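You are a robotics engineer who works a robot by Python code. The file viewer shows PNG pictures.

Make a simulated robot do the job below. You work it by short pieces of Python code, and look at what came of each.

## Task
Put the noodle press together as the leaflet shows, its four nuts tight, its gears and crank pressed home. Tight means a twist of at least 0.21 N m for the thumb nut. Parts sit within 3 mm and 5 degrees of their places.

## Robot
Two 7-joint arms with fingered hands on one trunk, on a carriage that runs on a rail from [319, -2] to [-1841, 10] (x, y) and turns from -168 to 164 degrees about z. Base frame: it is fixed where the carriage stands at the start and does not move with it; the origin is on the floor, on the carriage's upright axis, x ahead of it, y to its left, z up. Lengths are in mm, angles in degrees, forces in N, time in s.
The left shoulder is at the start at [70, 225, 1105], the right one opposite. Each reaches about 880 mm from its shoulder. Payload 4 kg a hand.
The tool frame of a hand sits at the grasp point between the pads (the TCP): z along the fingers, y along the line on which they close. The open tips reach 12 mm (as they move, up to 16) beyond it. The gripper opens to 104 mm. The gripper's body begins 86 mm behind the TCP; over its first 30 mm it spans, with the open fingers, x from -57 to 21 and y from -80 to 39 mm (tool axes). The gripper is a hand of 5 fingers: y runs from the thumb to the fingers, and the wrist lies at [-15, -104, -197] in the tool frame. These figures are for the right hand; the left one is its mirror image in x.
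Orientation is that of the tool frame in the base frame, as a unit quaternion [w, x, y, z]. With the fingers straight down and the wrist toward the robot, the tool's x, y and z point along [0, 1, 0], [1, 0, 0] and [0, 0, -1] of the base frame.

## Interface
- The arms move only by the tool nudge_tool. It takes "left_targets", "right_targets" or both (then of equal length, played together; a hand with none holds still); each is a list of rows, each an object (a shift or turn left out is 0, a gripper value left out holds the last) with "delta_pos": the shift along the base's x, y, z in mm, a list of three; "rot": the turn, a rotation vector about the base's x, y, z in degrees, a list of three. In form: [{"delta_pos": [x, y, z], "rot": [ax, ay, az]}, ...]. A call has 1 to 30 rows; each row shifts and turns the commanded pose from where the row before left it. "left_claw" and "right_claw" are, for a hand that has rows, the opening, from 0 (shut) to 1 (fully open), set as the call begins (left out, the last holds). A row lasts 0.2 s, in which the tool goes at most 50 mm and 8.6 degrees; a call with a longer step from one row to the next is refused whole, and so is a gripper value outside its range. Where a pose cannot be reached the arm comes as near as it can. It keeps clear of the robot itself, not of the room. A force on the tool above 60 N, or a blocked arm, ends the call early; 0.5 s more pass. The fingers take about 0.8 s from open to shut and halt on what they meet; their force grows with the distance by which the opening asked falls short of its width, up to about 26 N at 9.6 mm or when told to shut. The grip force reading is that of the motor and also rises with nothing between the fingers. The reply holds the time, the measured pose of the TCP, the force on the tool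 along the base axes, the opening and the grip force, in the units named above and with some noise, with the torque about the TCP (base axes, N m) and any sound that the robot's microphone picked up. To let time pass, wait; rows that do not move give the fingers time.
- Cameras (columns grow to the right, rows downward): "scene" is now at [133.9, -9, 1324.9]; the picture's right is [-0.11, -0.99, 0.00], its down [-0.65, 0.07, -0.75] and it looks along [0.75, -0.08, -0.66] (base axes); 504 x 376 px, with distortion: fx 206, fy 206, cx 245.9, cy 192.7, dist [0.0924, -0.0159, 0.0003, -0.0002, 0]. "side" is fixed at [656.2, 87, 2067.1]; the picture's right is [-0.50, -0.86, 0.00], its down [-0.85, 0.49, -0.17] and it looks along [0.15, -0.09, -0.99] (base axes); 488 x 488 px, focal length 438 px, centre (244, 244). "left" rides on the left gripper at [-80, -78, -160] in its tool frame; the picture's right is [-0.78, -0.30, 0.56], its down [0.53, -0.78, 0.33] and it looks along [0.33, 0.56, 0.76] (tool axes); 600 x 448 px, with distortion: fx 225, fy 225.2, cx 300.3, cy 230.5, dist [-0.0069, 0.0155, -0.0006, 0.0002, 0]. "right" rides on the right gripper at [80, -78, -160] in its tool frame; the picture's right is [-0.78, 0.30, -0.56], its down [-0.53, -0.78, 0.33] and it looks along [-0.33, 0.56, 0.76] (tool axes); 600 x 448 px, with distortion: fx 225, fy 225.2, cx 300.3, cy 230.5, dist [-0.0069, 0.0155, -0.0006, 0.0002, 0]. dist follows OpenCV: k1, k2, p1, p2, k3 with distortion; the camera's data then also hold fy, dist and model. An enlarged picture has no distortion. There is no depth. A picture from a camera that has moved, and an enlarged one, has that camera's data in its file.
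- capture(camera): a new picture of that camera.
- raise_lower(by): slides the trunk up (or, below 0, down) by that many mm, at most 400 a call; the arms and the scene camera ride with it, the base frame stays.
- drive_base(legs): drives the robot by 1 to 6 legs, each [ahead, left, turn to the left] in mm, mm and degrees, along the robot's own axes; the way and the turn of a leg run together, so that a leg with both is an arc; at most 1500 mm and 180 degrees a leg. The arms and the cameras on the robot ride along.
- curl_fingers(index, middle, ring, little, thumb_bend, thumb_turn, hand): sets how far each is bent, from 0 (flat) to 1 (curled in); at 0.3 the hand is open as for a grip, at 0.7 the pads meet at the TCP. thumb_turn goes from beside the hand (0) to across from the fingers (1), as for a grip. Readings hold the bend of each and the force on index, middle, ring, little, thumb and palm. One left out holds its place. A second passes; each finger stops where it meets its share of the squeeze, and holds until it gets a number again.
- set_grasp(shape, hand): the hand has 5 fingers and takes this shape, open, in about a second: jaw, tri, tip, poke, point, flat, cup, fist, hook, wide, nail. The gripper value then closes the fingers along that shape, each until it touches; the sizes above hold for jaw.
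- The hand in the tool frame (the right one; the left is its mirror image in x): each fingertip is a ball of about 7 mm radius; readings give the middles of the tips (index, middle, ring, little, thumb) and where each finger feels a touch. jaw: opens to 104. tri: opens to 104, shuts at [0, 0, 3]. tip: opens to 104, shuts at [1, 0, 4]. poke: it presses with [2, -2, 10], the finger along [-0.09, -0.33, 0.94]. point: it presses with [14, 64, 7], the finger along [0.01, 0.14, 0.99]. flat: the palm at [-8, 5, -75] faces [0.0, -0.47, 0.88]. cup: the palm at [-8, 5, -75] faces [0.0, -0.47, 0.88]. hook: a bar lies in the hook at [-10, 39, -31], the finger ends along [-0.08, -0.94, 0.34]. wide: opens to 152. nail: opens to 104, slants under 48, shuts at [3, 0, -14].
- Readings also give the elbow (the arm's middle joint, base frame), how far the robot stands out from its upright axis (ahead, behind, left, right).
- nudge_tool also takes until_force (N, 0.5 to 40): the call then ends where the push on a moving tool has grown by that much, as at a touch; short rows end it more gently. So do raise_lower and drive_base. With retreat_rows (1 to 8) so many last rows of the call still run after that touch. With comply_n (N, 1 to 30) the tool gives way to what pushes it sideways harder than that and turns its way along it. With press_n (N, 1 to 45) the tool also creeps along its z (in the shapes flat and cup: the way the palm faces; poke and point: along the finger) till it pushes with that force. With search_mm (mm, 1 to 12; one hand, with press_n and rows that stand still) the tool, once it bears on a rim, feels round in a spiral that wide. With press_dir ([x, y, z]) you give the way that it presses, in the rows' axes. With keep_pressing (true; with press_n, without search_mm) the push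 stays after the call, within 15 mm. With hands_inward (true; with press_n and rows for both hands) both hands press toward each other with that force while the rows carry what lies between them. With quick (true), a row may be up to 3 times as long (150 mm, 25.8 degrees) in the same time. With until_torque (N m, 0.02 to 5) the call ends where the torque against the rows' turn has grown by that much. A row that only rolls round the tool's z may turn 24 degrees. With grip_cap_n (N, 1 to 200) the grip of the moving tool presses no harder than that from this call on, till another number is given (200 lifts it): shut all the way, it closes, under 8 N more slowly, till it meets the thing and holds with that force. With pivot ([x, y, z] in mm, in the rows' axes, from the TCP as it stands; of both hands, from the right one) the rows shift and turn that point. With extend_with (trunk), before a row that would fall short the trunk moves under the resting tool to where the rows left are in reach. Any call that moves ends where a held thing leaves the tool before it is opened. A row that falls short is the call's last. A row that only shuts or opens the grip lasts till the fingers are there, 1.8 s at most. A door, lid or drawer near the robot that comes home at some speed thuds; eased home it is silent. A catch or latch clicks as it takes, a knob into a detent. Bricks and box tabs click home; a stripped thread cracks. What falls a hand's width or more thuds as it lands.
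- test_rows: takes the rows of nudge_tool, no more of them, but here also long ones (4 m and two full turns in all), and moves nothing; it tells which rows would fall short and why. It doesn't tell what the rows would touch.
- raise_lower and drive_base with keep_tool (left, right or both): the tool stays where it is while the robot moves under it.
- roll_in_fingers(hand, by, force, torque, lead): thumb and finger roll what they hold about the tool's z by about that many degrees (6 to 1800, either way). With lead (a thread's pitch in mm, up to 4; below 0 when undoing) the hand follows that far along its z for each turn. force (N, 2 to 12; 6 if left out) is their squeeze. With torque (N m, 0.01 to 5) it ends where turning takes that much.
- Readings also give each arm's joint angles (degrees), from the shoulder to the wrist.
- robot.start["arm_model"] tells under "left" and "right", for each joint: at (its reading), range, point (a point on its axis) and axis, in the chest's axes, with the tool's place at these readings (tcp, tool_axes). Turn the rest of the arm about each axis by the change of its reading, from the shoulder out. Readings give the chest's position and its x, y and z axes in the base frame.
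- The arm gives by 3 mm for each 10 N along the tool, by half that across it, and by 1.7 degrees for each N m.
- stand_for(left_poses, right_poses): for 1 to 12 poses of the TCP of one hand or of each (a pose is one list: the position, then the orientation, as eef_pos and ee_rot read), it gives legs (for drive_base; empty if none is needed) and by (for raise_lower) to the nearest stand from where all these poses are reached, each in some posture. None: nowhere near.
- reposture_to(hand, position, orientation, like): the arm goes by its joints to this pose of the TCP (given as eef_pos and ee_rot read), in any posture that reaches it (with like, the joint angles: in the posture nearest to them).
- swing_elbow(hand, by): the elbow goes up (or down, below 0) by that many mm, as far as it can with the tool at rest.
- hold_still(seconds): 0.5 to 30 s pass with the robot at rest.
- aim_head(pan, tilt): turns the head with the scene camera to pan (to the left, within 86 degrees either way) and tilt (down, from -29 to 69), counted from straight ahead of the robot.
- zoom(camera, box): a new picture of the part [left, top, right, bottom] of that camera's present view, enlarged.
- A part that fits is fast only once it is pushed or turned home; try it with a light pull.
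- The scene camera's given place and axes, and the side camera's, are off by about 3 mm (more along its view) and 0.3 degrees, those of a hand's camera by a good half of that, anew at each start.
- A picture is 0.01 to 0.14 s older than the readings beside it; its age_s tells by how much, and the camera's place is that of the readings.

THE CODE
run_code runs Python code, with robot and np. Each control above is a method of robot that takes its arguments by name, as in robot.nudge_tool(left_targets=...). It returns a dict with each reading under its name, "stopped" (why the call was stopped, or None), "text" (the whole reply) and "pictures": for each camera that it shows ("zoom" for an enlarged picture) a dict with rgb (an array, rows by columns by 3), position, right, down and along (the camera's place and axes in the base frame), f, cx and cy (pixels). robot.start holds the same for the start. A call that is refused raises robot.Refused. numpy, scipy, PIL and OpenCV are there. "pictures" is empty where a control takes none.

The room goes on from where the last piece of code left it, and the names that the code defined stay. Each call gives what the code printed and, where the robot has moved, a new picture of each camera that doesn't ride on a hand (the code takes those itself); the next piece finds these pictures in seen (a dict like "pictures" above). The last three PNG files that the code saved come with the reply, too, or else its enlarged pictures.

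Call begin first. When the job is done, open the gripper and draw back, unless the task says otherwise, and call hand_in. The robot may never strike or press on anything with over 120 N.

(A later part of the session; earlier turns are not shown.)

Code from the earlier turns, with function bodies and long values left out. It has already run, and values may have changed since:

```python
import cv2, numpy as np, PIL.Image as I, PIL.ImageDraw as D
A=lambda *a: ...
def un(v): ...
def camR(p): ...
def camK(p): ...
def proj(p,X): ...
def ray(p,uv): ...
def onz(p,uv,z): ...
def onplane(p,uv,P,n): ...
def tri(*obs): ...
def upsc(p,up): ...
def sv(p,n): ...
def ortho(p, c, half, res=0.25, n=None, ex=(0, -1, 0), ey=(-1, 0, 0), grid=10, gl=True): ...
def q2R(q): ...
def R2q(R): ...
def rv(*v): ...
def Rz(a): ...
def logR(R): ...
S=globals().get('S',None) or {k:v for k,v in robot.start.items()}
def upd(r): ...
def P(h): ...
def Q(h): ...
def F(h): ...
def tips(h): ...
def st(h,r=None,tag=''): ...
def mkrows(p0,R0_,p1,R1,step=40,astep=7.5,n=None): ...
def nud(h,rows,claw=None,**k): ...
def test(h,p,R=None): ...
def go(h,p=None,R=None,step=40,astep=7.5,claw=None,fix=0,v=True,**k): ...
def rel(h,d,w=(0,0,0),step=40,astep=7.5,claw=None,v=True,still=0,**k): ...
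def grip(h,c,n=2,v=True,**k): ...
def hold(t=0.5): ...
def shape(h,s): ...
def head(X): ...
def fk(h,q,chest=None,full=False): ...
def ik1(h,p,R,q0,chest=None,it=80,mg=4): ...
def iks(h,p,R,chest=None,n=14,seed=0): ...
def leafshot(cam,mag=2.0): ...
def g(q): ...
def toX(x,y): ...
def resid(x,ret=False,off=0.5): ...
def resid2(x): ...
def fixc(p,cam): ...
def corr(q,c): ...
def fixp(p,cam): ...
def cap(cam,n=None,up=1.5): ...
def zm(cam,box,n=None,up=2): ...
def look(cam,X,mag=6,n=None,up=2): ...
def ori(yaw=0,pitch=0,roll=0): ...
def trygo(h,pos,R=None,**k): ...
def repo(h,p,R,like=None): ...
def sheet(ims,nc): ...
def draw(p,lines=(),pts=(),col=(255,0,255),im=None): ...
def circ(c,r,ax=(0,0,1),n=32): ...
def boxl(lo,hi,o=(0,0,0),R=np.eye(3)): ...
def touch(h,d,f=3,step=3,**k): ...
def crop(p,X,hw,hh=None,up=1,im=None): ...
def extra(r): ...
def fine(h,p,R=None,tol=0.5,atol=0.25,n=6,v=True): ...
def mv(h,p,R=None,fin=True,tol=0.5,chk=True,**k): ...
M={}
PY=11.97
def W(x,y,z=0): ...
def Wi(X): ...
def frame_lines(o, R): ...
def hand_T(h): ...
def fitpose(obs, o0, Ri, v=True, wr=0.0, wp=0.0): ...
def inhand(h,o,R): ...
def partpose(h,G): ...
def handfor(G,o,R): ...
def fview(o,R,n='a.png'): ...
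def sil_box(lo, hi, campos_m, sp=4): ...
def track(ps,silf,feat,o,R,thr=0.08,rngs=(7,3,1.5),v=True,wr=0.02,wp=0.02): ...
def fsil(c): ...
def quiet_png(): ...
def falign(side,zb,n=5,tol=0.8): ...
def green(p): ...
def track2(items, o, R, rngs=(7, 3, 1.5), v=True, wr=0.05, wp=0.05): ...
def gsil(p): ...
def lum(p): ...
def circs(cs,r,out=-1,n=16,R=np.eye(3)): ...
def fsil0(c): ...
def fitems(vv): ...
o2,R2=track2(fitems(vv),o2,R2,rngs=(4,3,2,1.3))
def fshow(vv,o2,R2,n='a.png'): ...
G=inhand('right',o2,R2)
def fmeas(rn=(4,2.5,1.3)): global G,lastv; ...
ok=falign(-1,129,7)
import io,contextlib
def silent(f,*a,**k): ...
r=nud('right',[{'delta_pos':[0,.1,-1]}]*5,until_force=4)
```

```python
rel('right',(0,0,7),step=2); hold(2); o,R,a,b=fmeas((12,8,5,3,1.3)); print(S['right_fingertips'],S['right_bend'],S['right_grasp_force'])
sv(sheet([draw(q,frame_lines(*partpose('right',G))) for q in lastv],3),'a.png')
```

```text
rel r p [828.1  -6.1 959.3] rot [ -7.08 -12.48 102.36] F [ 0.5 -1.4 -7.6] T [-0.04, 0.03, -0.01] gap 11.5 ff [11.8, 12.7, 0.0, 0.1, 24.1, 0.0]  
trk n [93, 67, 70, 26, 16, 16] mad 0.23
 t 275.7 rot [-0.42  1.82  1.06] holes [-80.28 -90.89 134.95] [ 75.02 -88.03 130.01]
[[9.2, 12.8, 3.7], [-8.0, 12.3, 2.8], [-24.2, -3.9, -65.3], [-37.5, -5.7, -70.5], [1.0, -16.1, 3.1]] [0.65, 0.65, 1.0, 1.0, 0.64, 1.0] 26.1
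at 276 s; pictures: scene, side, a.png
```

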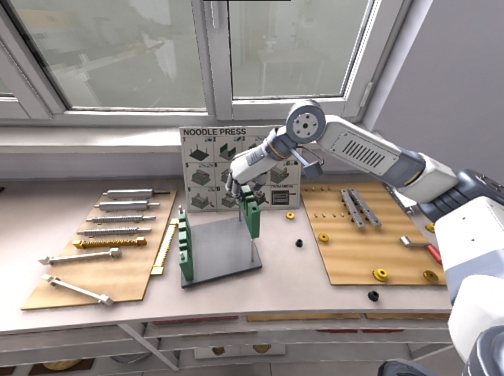

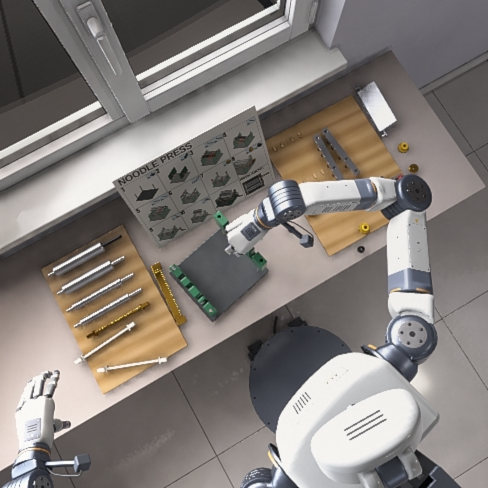

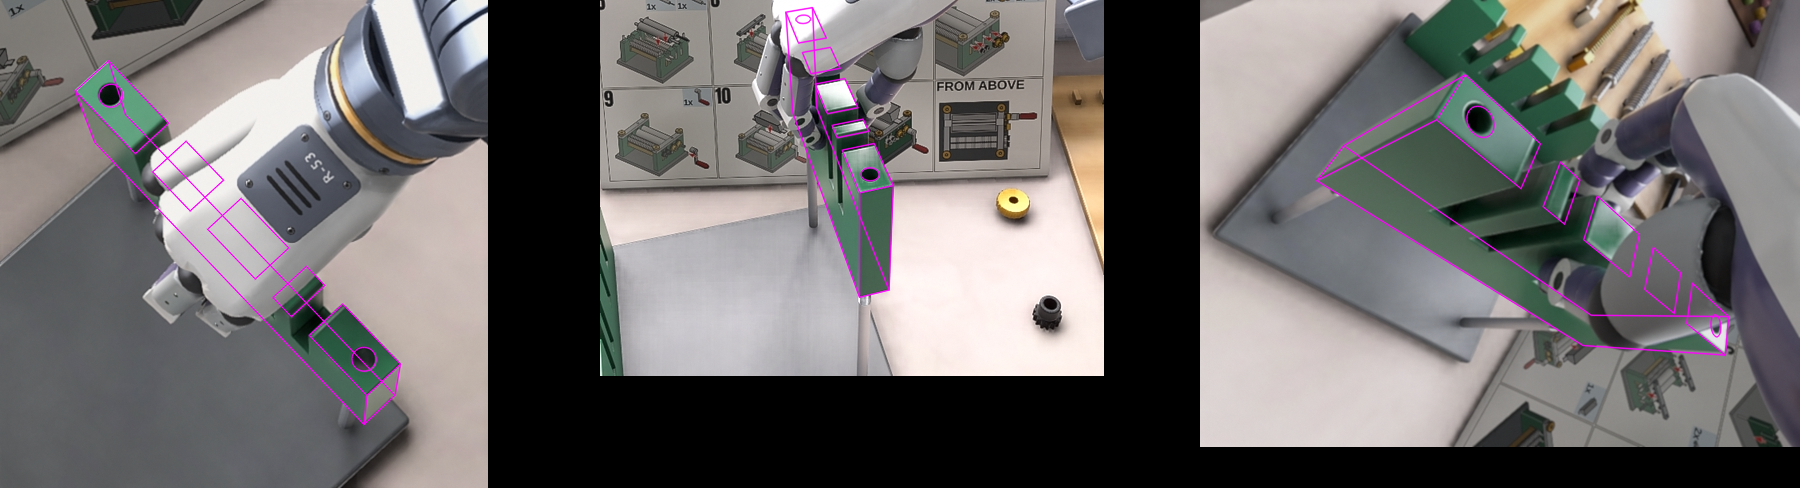

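```python
rel('right',(0,0,8),step=4)
hp,hR=handfor(G,W(-77.7,-20,143+94),Rz(PY)); go('right',hp,Q('right'),step=12)
hp,hR=handfor(G,W(-77.7,-20,8+94),Rz(PY)); r=go('right',hp,Q('right'),step=10,until_force=4)
hold(1); fmeas((10,6,3,1.3))
def watch(n=6):
    for i in range(n):
        nud('right',[{'delta_pos':[0,0,(-1)**i*1.0]}]*2); o,R,a,b=silent(fmeas,(7,3,1.3)); print(S['t'],logR(Rz(-PY)@R),a,b,S['right_finger forces'],S['right_finger_gap'])
watch(5)
grip('right',0.10,3); watch(8); quiet_png()
```

```text
rel r p [826.   -8.1 967.7] rot [ -7.17 -12.57 102.24] F [-0.4  0.  -6.6] T [0.0, 0.05, 0.04] gap 11.4 ff [13.3, 10.1, 0.0, 0.1, 23.5, 0.1]  
go err 2.6/0.1 r p [813.7  63.2 971.6] rot [ -7.26 -12.48 102.24] F [ 0.6  0.1 -6.4] T [0.01, 0.05, -0.02] gap 11.4 ff [13.3, 10.1, 0.0, 0.0, 23.2, 0.0]  
go err 4.4/0.0 r p [812.8  61.8 830.6] rot [ -7.26 -12.48 102.24] F [ 0.6  0.4 -7.5] T [-0.01, 0.01, -0.01] gap 12.3 ff [13.2, 10.8, 0.1, 0.0, 23.7, 0.0]  
trk n [92, 74, 81, 20, 16, 16] mad 0.39
 t 285.2 rot [-0.93  2.89  0.25] holes [-76.4  -20.53   4.78] [ 78.8  -19.91  -3.07]
286.1 [-0.98  2.2   0.4 ] [-76.63 -21.46  10.39] [ 78.65 -20.43   4.42] [12.0, 11.5, 0.0, 0.0, 23.4, 0.0] 12.2
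286.7 [-0.81  2.04  0.38] [-76.83 -20.96   8.59] [ 78.47 -19.98   3.06] [12.0, 11.5, 0.0, 0.0, 23.4, 0.0] 12.2
287.5 [-0.92  2.77  0.55] [-77.54 -21.39   9.64] [ 77.67 -19.96   2.12] [11.7, 12.2, 0.1, 0.1, 23.7, 0.1] 12.2
288.2 [-3.11  2.    6.62] [-74.53 -32.33   6.91] [ 79.74 -14.57   1.01] [10.4, 13.4, 0.0, 0.1, 23.5, 0.1] 11.6
289.0 [-3.68  2.62  6.07] [-76.15 -31.26   9.25] [ 78.22 -15.08   1.64] [11.3, 12.6, 0.0, 0.0, 23.4, 0.0] 11.6
grip r p [815.1  61.8 833.5] rot [ -7.17 -12.76 102.23] F ('mean', [0.2, -0.21, -6.1]) T [0.02, 0.03, 0.01] gap 14.7 ff [4.1, 3.7, 0.0, 0.0, 7.5, 0.0]  
291.1 [0.16 0.42 3.03] [-76.   -22.85   1.3 ] [ 79.17 -14.63   0.19] [4.2, 4.1, 0.0, 0.0, 7.9, 0.0] 13.5
291.8 [0.23 0.41 2.79] [-75.67 -22.59   0.99] [ 79.54 -15.03  -0.1 ] [5.0, 4.5, 0.0, 0.0, 9.6, 0.0] 14.0
292.5 [0.38 0.3  2.61] [-76.26 -22.12   1.95] [ 78.98 -15.03   1.17] [5.1, 4.4, 0.0, 0.0, 9.6, 0.0] 14.3
293.0 [0.34 0.92 2.11] [-76.66 -21.37   0.73] [ 78.62 -15.65  -1.74] [5.2, 4.3, 0.1, 0.0, 9.6, 0.0] 14.4
293.7 [0.55 0.34 2.13] [-76.78 -21.81   1.12] [ 78.51 -16.02   0.23] [5.2, 4.3, 0.0, 0.0, 9.4, 0.1] 14.4
294.2 [0.37 0.31 1.83] [-76.51 -21.43   1.16] [ 78.81 -16.46   0.33] [5.3, 4.3, 0.0, 0.0, 9.2, 0.0] 14.4
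295.0 [0.4  0.47 1.68] [-76.7  -21.14   1.58] [ 78.62 -16.59   0.31] [5.2, 4.1, 0.0, 0.0, 9.2, 0.0] 14.4
295.7 [0.25 0.42 1.57] [-76.02 -21.11   1.07] [ 79.32 -16.86  -0.06] [5.6, 4.4, 0.1, 0.1, 10.1, 0.1] 14.5
at 296 s; pictures: scene, side, z.png
```

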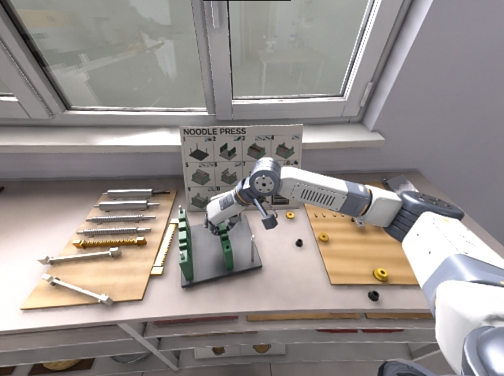

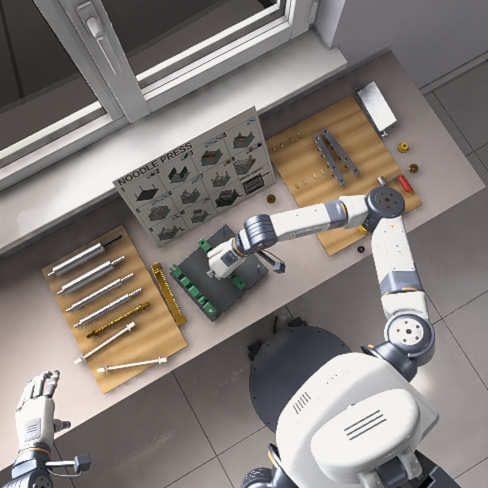

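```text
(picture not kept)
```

```python
grip('right',0.045,4); rel('right',(0,0,12),step=3); watch(12); quiet_png()
```

```text
grip r p [813.5  59.8 835.2] rot [ -7.26 -12.66 102.23] F ('mean', [0.73, -0.18, -3.64]) T [0.02, 0.0, -0.01] gap 12.7 ff [11.1, 10.8, 0.0, 0.0, 22.0, 0.0]  
rel r p [814.9  61.1 845.9] rot [ -7.26 -12.48 102.24] F [-0.3 -0.2 -7.6] T [0.0, 0.0, 0.01] gap 12.1 ff [9.8, 8.3, 0.0, 0.0, 18.0, 0.0]  
299.1 [-0.4   3.06  2.21] [-79.57 -22.69  16.53] [ 75.49 -16.72   8.21] [9.8, 8.3, 0.0, 0.1, 18.1, 0.0] 12.1
299.9 [-0.73  3.2   2.22] [-78.59 -23.82  12.35] [ 76.45 -17.86   3.64] [9.8, 8.3, 0.0, 0.1, 18.1, 0.1] 12.1
300.4 [-0.64  3.59  2.7 ] [-79.87 -24.35  13.59] [ 75.05 -17.1    3.82] [9.3, 8.4, 0.0, 0.0, 17.8, 0.1] 11.4
301.3 [-0.4   2.96  1.68] [-80.05 -22.07  14.78] [ 75.08 -17.55   6.73] [9.2, 8.3, 0.0, 0.0, 17.4, 0.0] 11.8
302.0 [-0.37  3.43  1.95] [-79.83 -22.56  14.87] [ 75.2  -17.29   5.56] [9.4, 8.8, 0.0, 0.0, 18.1, 0.0] 11.6
302.7 [-0.33  3.17  2.29] [-80.55 -22.38  14.09] [ 74.49 -16.2    5.49] [9.3, 8.7, 0.0, 0.0, 17.9, 0.1] 11.6
303.5 [-0.46  3.09  2.27] [-80.3  -23.31  16.81] [ 74.76 -17.2    8.42] [9.4, 8.7, 0.0, 0.1, 18.0, 0.1] 11.6
304.3 [-0.48  3.5   2.23] [-80.55 -23.23  14.01] [ 74.44 -17.22   4.51] [9.2, 8.5, 0.0, 0.0, 17.6, 0.0] 11.6
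305.0 [-0.28  3.44  1.96] [-80.35 -22.57  16.95] [ 74.68 -17.28   7.6 ] [9.2, 8.5, 0.0, 0.0, 17.7, 0.0] 12.0
305.7 [-0.35  3.23  2.02] [-79.7  -22.49  14.79] [ 75.36 -17.04   6.04] [9.4, 8.4, 0.0, 0.0, 17.5, 0.1] 12.0
306.3 [-0.23  3.32  1.96] [-80.04 -22.06  16.02] [ 75.01 -16.77   7.  ] [9.3, 8.4, 0.1, 0.0, 17.6, 0.0] 12.0
307.0 [-0.32  3.25  1.94] [-80.46 -23.1   13.26] [ 74.6  -17.88   4.44] [9.2, 8.4, 0.0, 0.0, 17.6, 0.2] 12.0
at 307 s; pictures: scene, side, z.png
```

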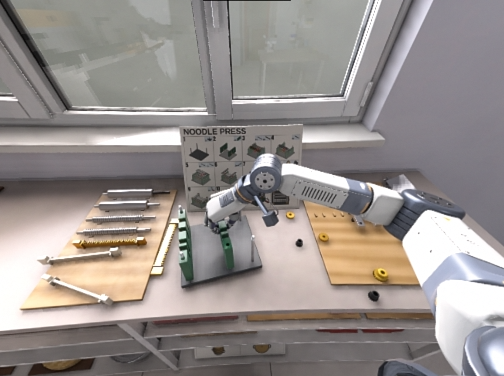

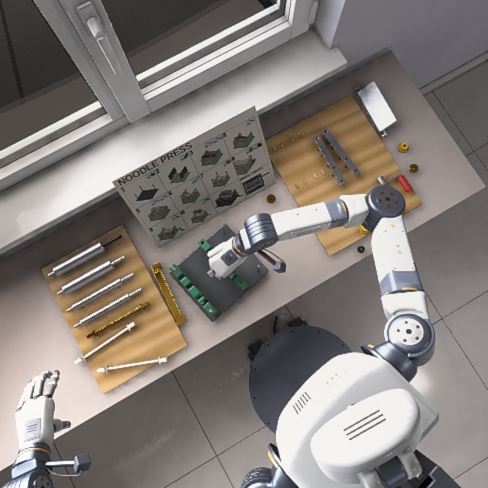

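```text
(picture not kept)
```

```python
print(-G[1].T@G[0])
go('right',P('right')+A(0,0,128),step=10); fmeas((7,3,1.3))
hp,hR=handfor(G,W(-77.7,-89.85,138+94),Rz(PY)); go('right',hp,hR,step=8,astep=1); hold(1)
ok=falign(-1,128.5,7)
if ok:
    r=touch('right',(0,0,-12),4,1.5); fmeas()
print(-G[1].T@G[0])
fshow(lastv,*partpose('right',G))
```

```text
[ 74.21   0.41 -12.91]
go err 1.8/0.4 r p [814.1  61.7 973. ] rot [ -7.45 -12.11 102.26] F [-0.1 -0.2 -7.6] T [0.0, 0.03, -0.02] gap 12.0 ff [9.4, 8.3, 0.0, 0.0, 17.6, 0.0]  
trk n [93, 74, 69, 31, 6, 16] mad 0.17
 t 310.0 rot [-0.38  3.58  1.93] holes [-80.92 -21.81 146.25] [ 74.09 -16.61 136.53]
go err 2.4/0.2 r p [829.8  -8.9 969.8] rot [ -9.65 -15.4  100.17] F [-0.6 -0.6 -6.2] T [0.02, 0.03, 0.01] gap 12.0 ff [9.5, 8.3, 0.0, 0.0, 17.6, 0.0]  
trk n [95, 66, 75, 27, 16, 16] mad 0.16
 t 313.4 rot [ 0.17  0.93 -0.25] holes [-78.11 -90.34 137.45] [ 77.27 -91.01 134.92]
trk n [95, 68, 74, 21, 16, 16] mad 0.11
 t 315.4 rot [-0.12  0.37  0.11] holes [-78.05 -90.8  129.27] [ 77.34 -90.5  128.27]
trk n [96, 69, 76, 23, 16, 16] mad 0.23
 t 317.4 rot [-0.2   0.71  0.07] holes [-78.61 -89.65 127.38] [ 76.78 -89.45 125.46]
trk n [93, 68, 77, 21, 16, 16] mad 0.11
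 t 319.5 rot [ 0.06 -0.04  0.02] holes [-77.96 -90.09 129.18] [ 77.44 -90.03 129.3 ]
touch r p [826.5  -8.9 951.1] rot [-10.77 -16.9  100.37] F [-0.6  0.4 -7.1] T [-0.02, 0.05, -0.02] gap 12.0 ff [9.5, 8.1, 0.1, 0.0, 17.7, 0.1]  
trk n [95, 70, 74, 20, 16, 16] mad 0.11
 t 321.5 rot [ 0.08  0.19 -0.1 ] holes [-78.46 -89.98 116.04] [ 76.94 -90.25 115.53]
[ 72.93   0.44 -14.1 ]
at 322 s; pictures: scene, side, a.png
```

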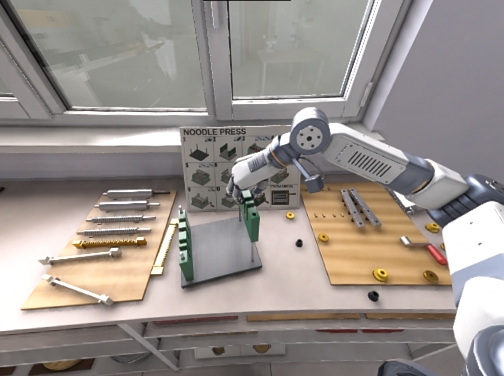

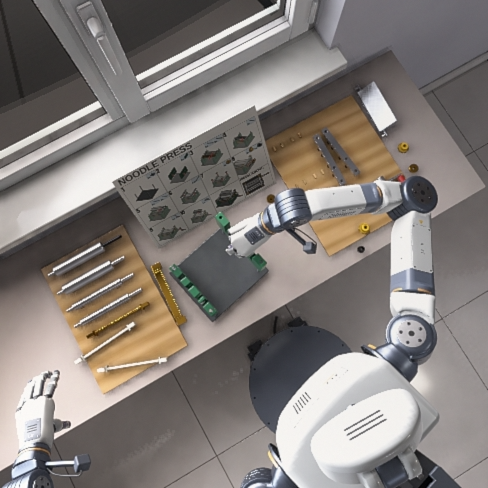

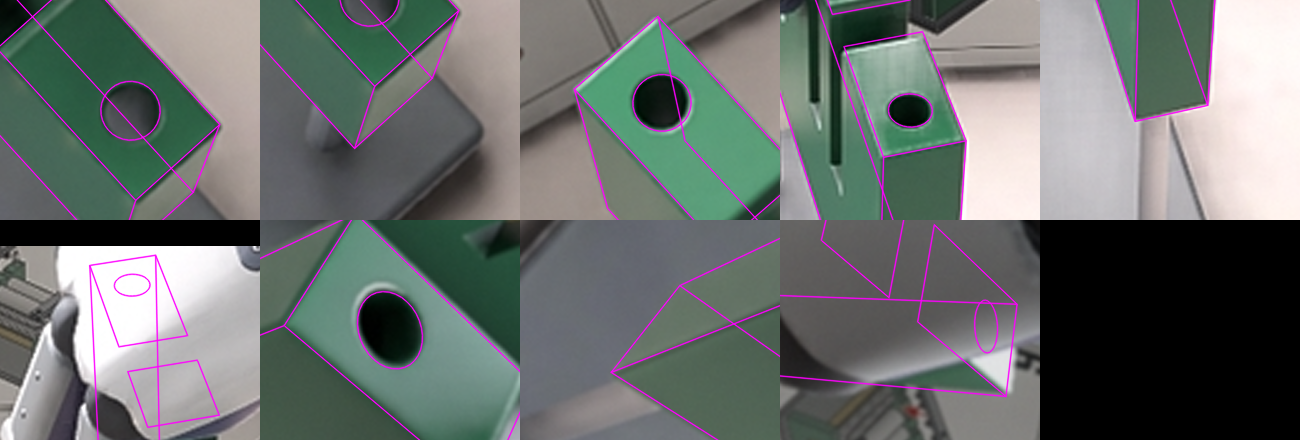

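```python
r=touch('right',(0.7,0.3,-14),4,1.5); fmeas()
if not r['stopped']:
    r=touch('right',(0,0,-55),7,4)
    if not r['stopped']: r=touch('right',(0,0,-52),8,3)
    fmeas()
quiet_png()
```

```text
touch r p [827.6  -8.1 942.6] rot [-10.77 -16.9  100.37] F [-1.6 -0.1 -5.6] T [0.01, 0.07, 0.05] gap 11.5 ff [9.1, 8.3, 0.1, 0.0, 17.2, 0.1] STOP stopped in row 9 (right hand): the force on the tool changed by as much as was asked; the commanded pose now lies on the row's line, as far along as the tool got 
trk n [96, 70, 71, 20, 16, 16] mad 0.12
 t 323.9 rot [ 0.43  0.55 -0.69] holes [-77.15 -88.69 107.61] [ 78.24 -90.56 106.12]
at 324 s; pictures: scene, side, z.png
```

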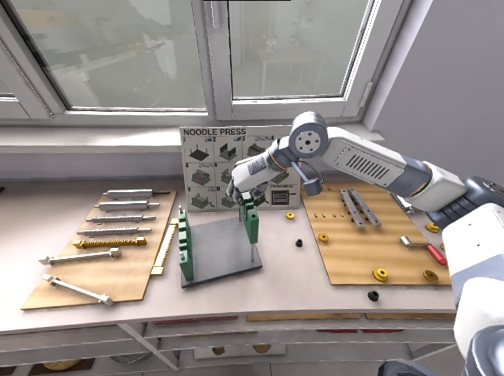

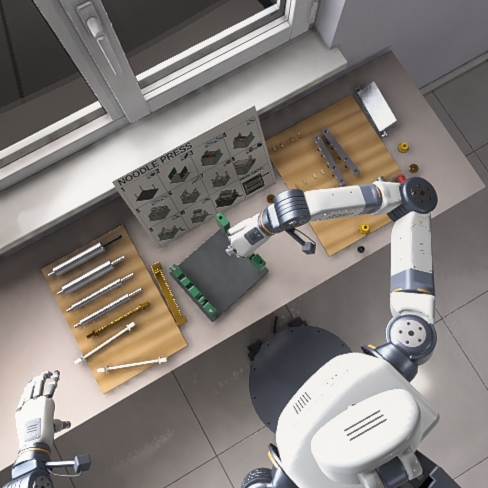

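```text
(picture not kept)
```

```python
nud('right',[{'delta_pos':[-.3,-.15,0],'rot':[0,0,.35]}]*2); hold(.5); fmeas()
r=touch('right',(0,0,-12),5,1.5); fmeas()
if not r['stopped']:
    r=touch('right',(0,0,-50),7,4)
    if not r['stopped']: r=touch('right',(0,0,-52),8,3)
    fmeas()
quiet_png()
```

```text
trk n [91, 70, 69, 21, 16, 16] mad 0.22
 t 325.0 rot [ 0.27  0.04 -0.24] holes [-77.06 -90.15 106.21] [ 78.34 -90.8  106.09]
touch r p [825.9  -9.4 931. ] rot [-10.61 -16.94 100.96] F [ 0.4  0.3 -7.2] T [-0.01, 0.03, -0.01] gap 12.0 ff [9.2, 9.3, 0.0, 0.0, 18.5, 0.1]  
trk n [95, 69, 76, 17, 16, 16] mad 0.25
 t 326.9 rot [0.32 0.5  0.23] holes [-78.64 -90.1   96.17] [ 76.75 -89.48  94.81]
touch r p [827.1  -8.8 881.5] rot [-10.42 -16.94 100.97] F [ 0.7 -0.4 -7. ] T [0.01, 0.03, -0.03] gap 12.0 ff [9.3, 9.1, 0.0, 0.1, 18.4, 0.1]  
touch r p [827.1  -8.8 836.9] rot [-10.42 -17.12 100.85] F [-0.6  0.2 -4.3] T [0.02, 0.02, -0.04] gap 12.1 ff [9.3, 9.6, 0.0, 0.1, 18.7, 0.1] STOP stopped in row 18 (right hand): the force on the tool changed by as much as was asked; the commanded pose now lies on the row's line, as far along as the tool got 
trk n [90, 58, 92, 3, 2, 9] mad 0.16
 t 334.3 rot [0.38 0.3  0.07] holes [-78.15 -90.24   1.02] [ 77.25 -90.04   0.22]
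at 334 s; pictures: scene, side, z.png
```

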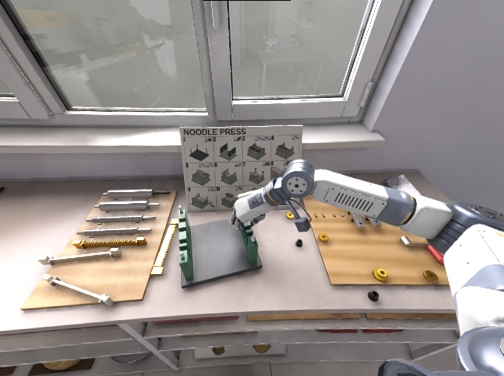

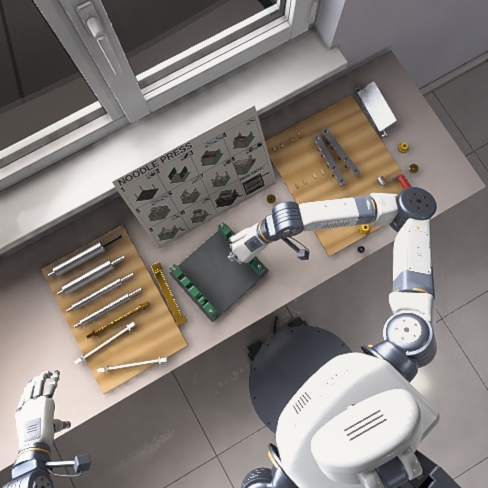

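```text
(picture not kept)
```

```python
grip('right',0.38,3)
go('right',P('right')+A(0,0,50),step=12); go('right',P('right')+A(0,-50,100),ori(80),step=25)
go('right',(780,-350,1020),ori(60))
r=upd(robot.drive_base(legs=[[0,0,-14.5]])); print(S['robot x, y, heading'],r['stopped'],extra(r),P('left'),P('right'))
head((800,380,760)); hold()
k_sc=look('scene',(775,400,760),2.8,'a.png',2.5); k_sd=look('side',(775,410,760),3.3,'b.png',2.3)
```

```text
grip r p [826.4  -9.7 835.1] rot [-10.52 -17.03 101.08] F ('mean', [-0.13, -0.16, -0.34]) T [0.0, 0.0, 0.0] gap 38.9 ff [0.0, 0.0, 0.1, 0.0, 0.0, 0.0]  
go err 0.4/0.0 r p [826.7  -9.6 884.9] rot [-10.52 -17.03 101.08] F [-0.6 -0.1 -0.7] T [-0.01, 0.03, 0.02] gap 38.9 ff [0.0, 0.1, 0.0, 0.0, 0.1, 0.1]  
go err 2.5/0.3 r p [825.8 -59.2 987.2] rot [-0.26  0.09 79.79] F [ 0.6  0.7 -0.2] T [0.0, -0.03, 0.01] gap 38.9 ff [0.0, 0.0, 0.0, 0.0, 0.1, 0.0]  
go err 2.3/0.4 r p [ 780.9 -348.  1019.3] rot [-0.17 -0.17 60.34] F [-0.3 -0.7  0.1] T [0.01, 0.02, 0.02] gap 38.9 ff [0.0, 0.0, 0.0, 0.1, 0.0, 0.1]  
[311.4, -4.2, -0.0] None  [ 829.4  419.3 1031.4] [ 678.9 -454.9 1018.1]
at 345 s; pictures: scene, side, a.png, b.png
```

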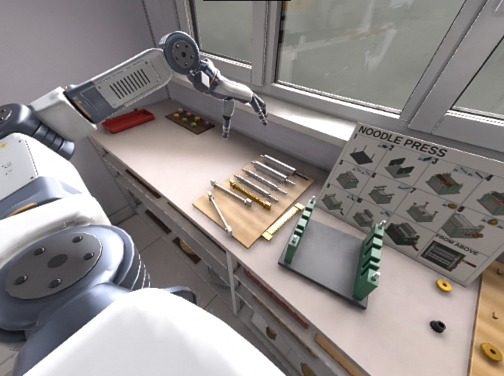

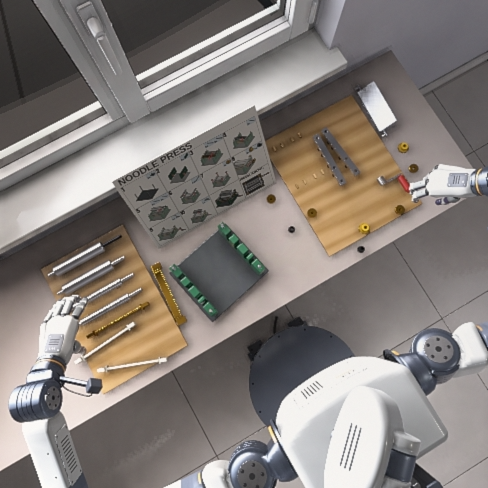

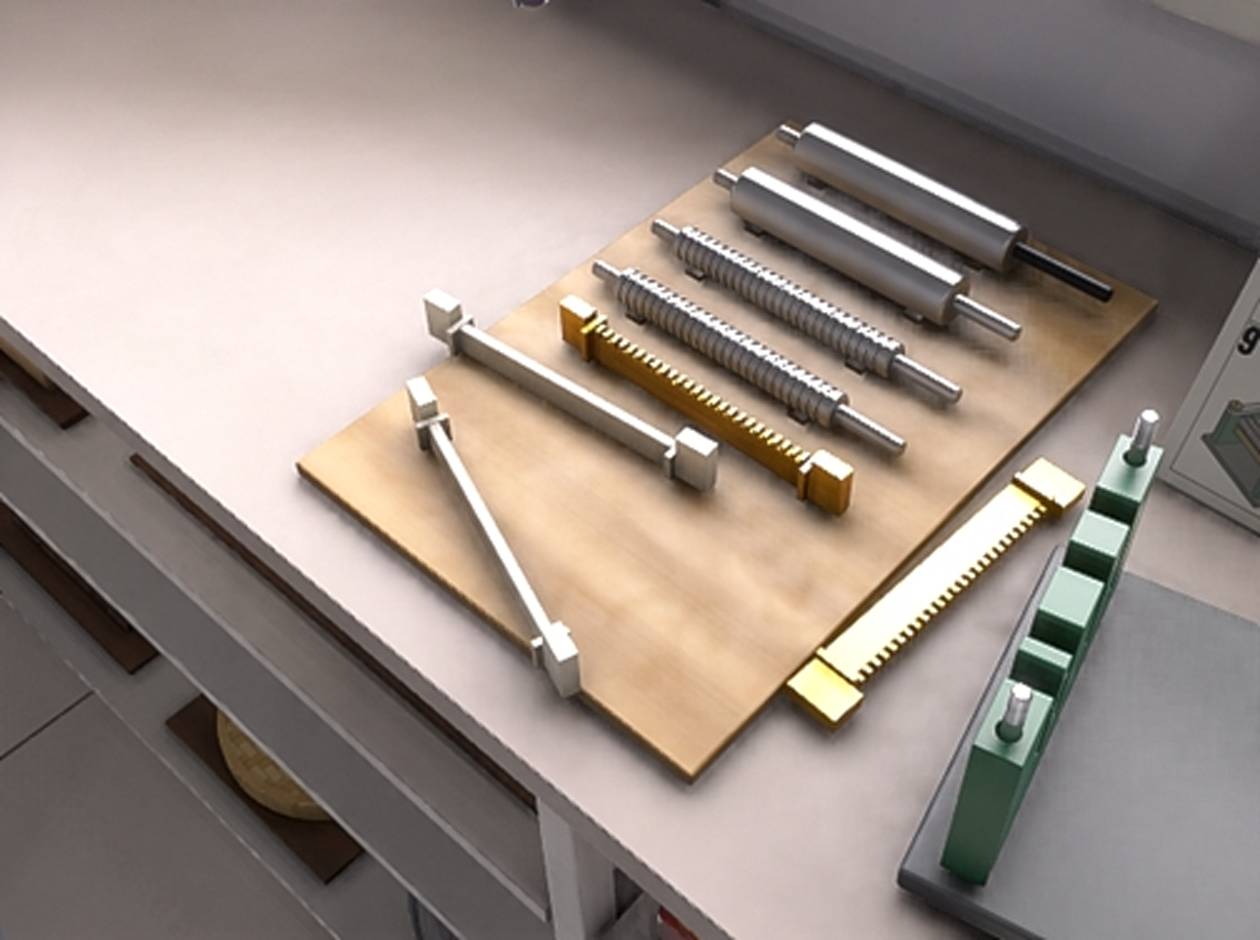

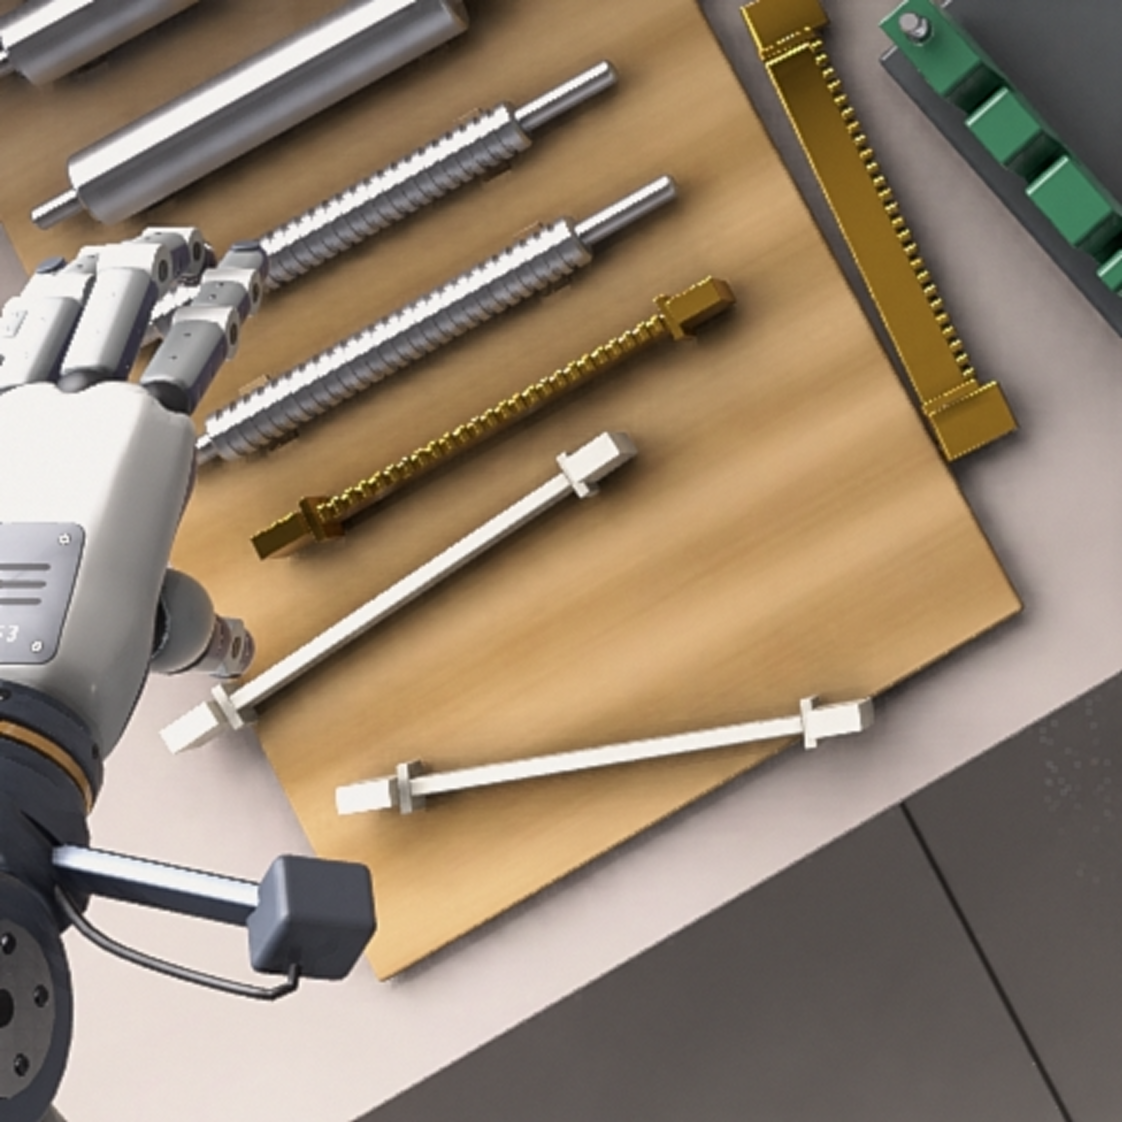

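```python
shape('left','tri')
mv('left',(700,440,860),ori(0,0),fin=False,claw=0.3); hold()
k_l=look('left',(715,400,760),1.6,'a.png',2)
k_l2=look('left',(680,350,760),6,'b.png',1.5)
```

```text
tri l p [ 830.4  419.  1031.8] rot [ -2.79 -10.02 -29.89] F [0.9 0.7 0.1] T [0.0, 0.0, 0.0] gap 102.0 ff [0.0, 0.0, 0.0, 0.0, 0.1, 0.0]  
go err 2.4/0.3 l p [700.2 441.3 858. ] rot [ 0.16 -0.16 -0.16] F [-0.2  0.7  0. ] T [-0.01, 0.02, -0.01] gap 30.6 ff [0.0, 0.0, 0.1, 0.1, 0.0, 0.0]
at 348 s; pictures: scene, side, a.png, b.png
```

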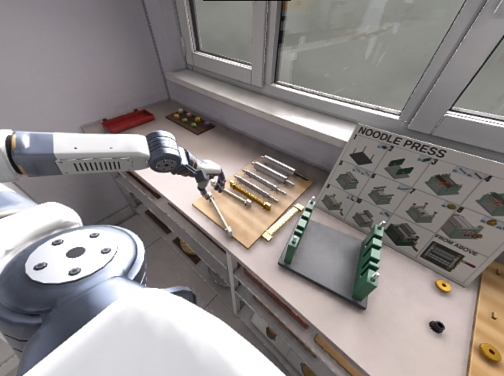

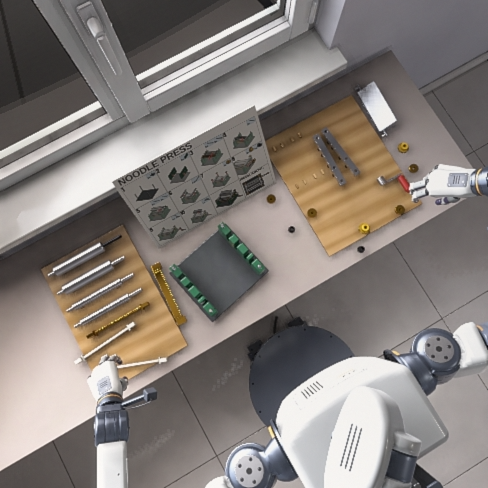

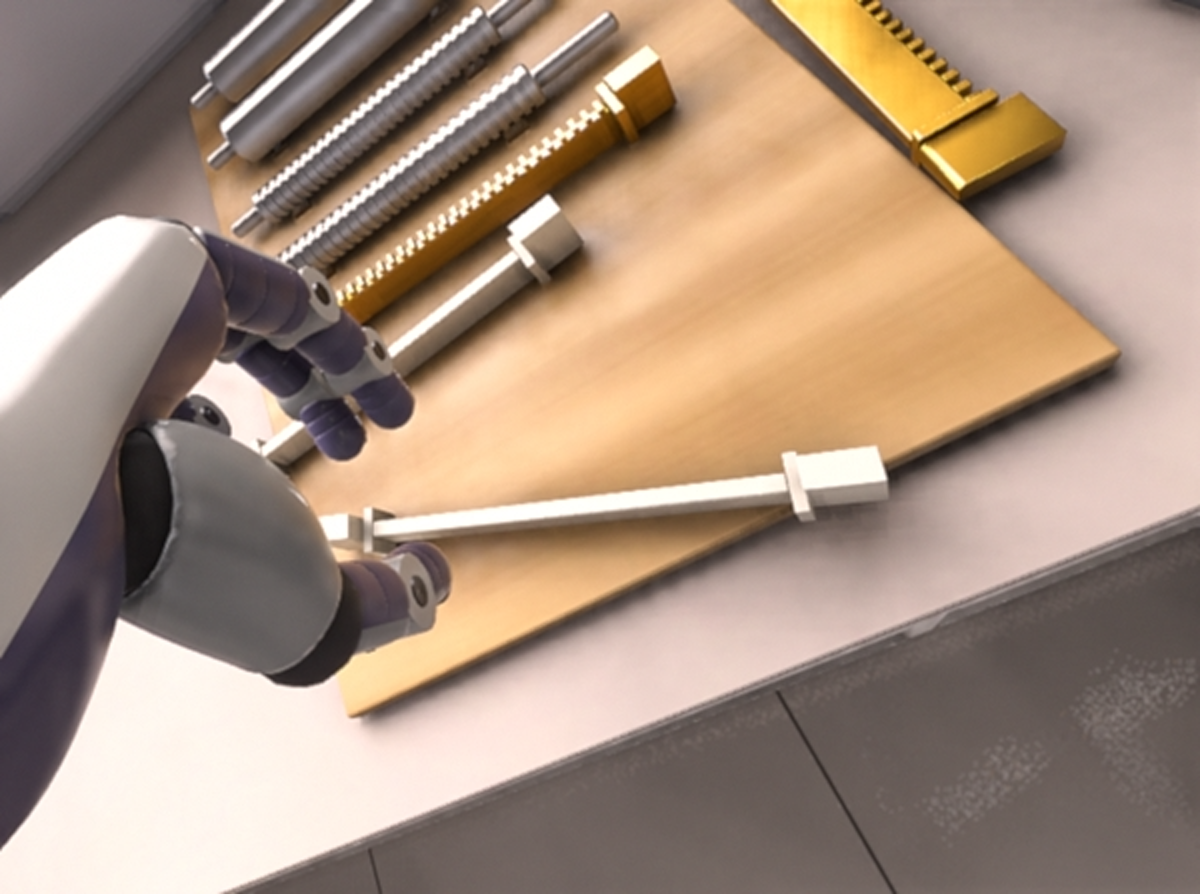

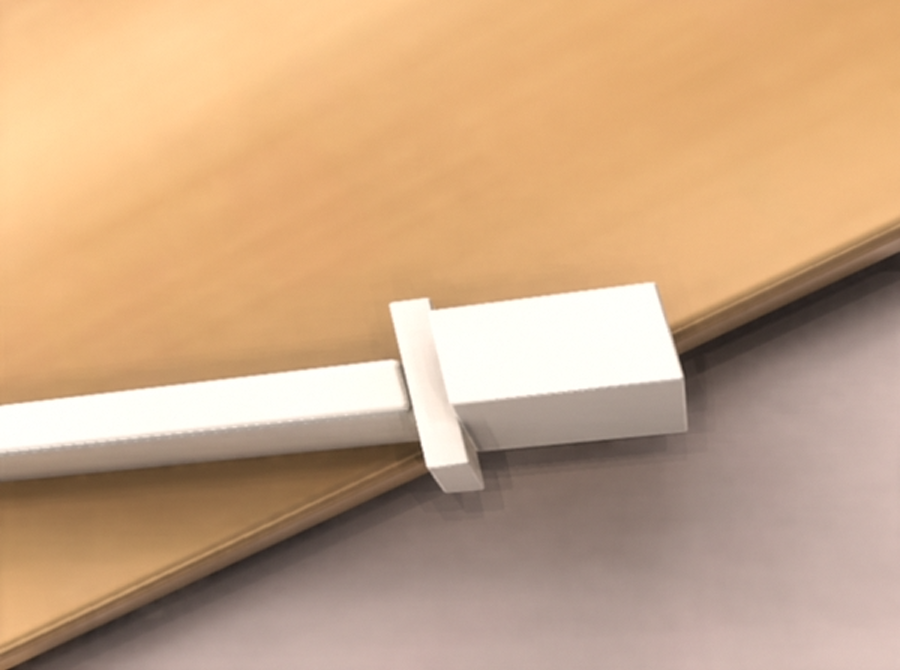

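```python
for nm,a,b in [('A L far',(336,788),(423,377)),('A L near',(337,815),(405,381)),('A R far',(858,700),(579,655)),('A R near',(862,729),(557,664)),
  ('B L far',(159,731),(438,289)),('B L near',(172,754),(424,298)),('B R far',(608,432),(718,441)),('B R near',(622,456),(703,452)),
  ('C L far',(250,539),(572,294)),('C L near',(262,560),(559,303)),('C R far',(711,277),(853,465)),('C R near',(722,301),(840,477)),
  ('D front bot',(950,460),(786,682)),('D front top',(1016,425),(833,719))]:
    M[nm],e=tri((k_sd,a),(k_sc,b)); print(nm,M[nm],e)
print(tri((k_l2,(655,283)),(k_sd,(858,700))),tri((k_l2,(683,377)),(k_sd,(862,729))))
d_sd=look('side',(838,243,755),6)
a=ortho(d_sd,(836,243,756),(110,30),0.16,None,ex=(1,0,0),ey=(0,-1,0),grid=10,gl=False)
b=ortho(k_sd,(M['A L far']+M['A R near'])/2,(110,20),0.16,None,ex=M['A R far']-M['A L far'],ey=np.cross(M['A R far']-M['A L far'],(0,0,1)),grid=10,gl=False)
c=ortho(k_sd,(M['C L far']+M['C R near'])/2,(110,20),0.16,None,grid=10,gl=False)
sv(sheet([a,b,c],1),'a.png')
```

```text
A L far [742.5  516.92 779.08] [0.05 0.05]
A L near [733.44 520.61 780.43] [0. 0.]
A R far [672.06 332.82 777.09] [0.38 0.38]
A R near [661.91 336.48 777.72] [0.42 0.42]
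B L far [795.07 564.7  778.77] [0.79 0.79]
B L near [784.82 564.42 778.94] [0.43 0.43]
B R far [807.2  366.44 784.05] [0.12 0.12]
B R near [796.2  366.28 784.88] [0.64 0.64]
C L far [840.74 502.87 780.74] [0.44 0.44]
C L near [831.24 503.04 780.17] [0.08 0.08]
C R far [839.11 305.36 784.12] [0.51 0.51]
C R near [829.11 305.99 783.28] [0.35 0.35]
D front bot [734.34 262.92 754.68] [0.31 0.31]
D front top [733.05 234.58 754.81] [0.69 0.69]
(array([672.56, 332.61, 777.49]), array([0.34, 0.34])) (array([662.85, 336.04, 780.23]), array([0.8, 0.8]))
at 348 s; pictures: a.png
```

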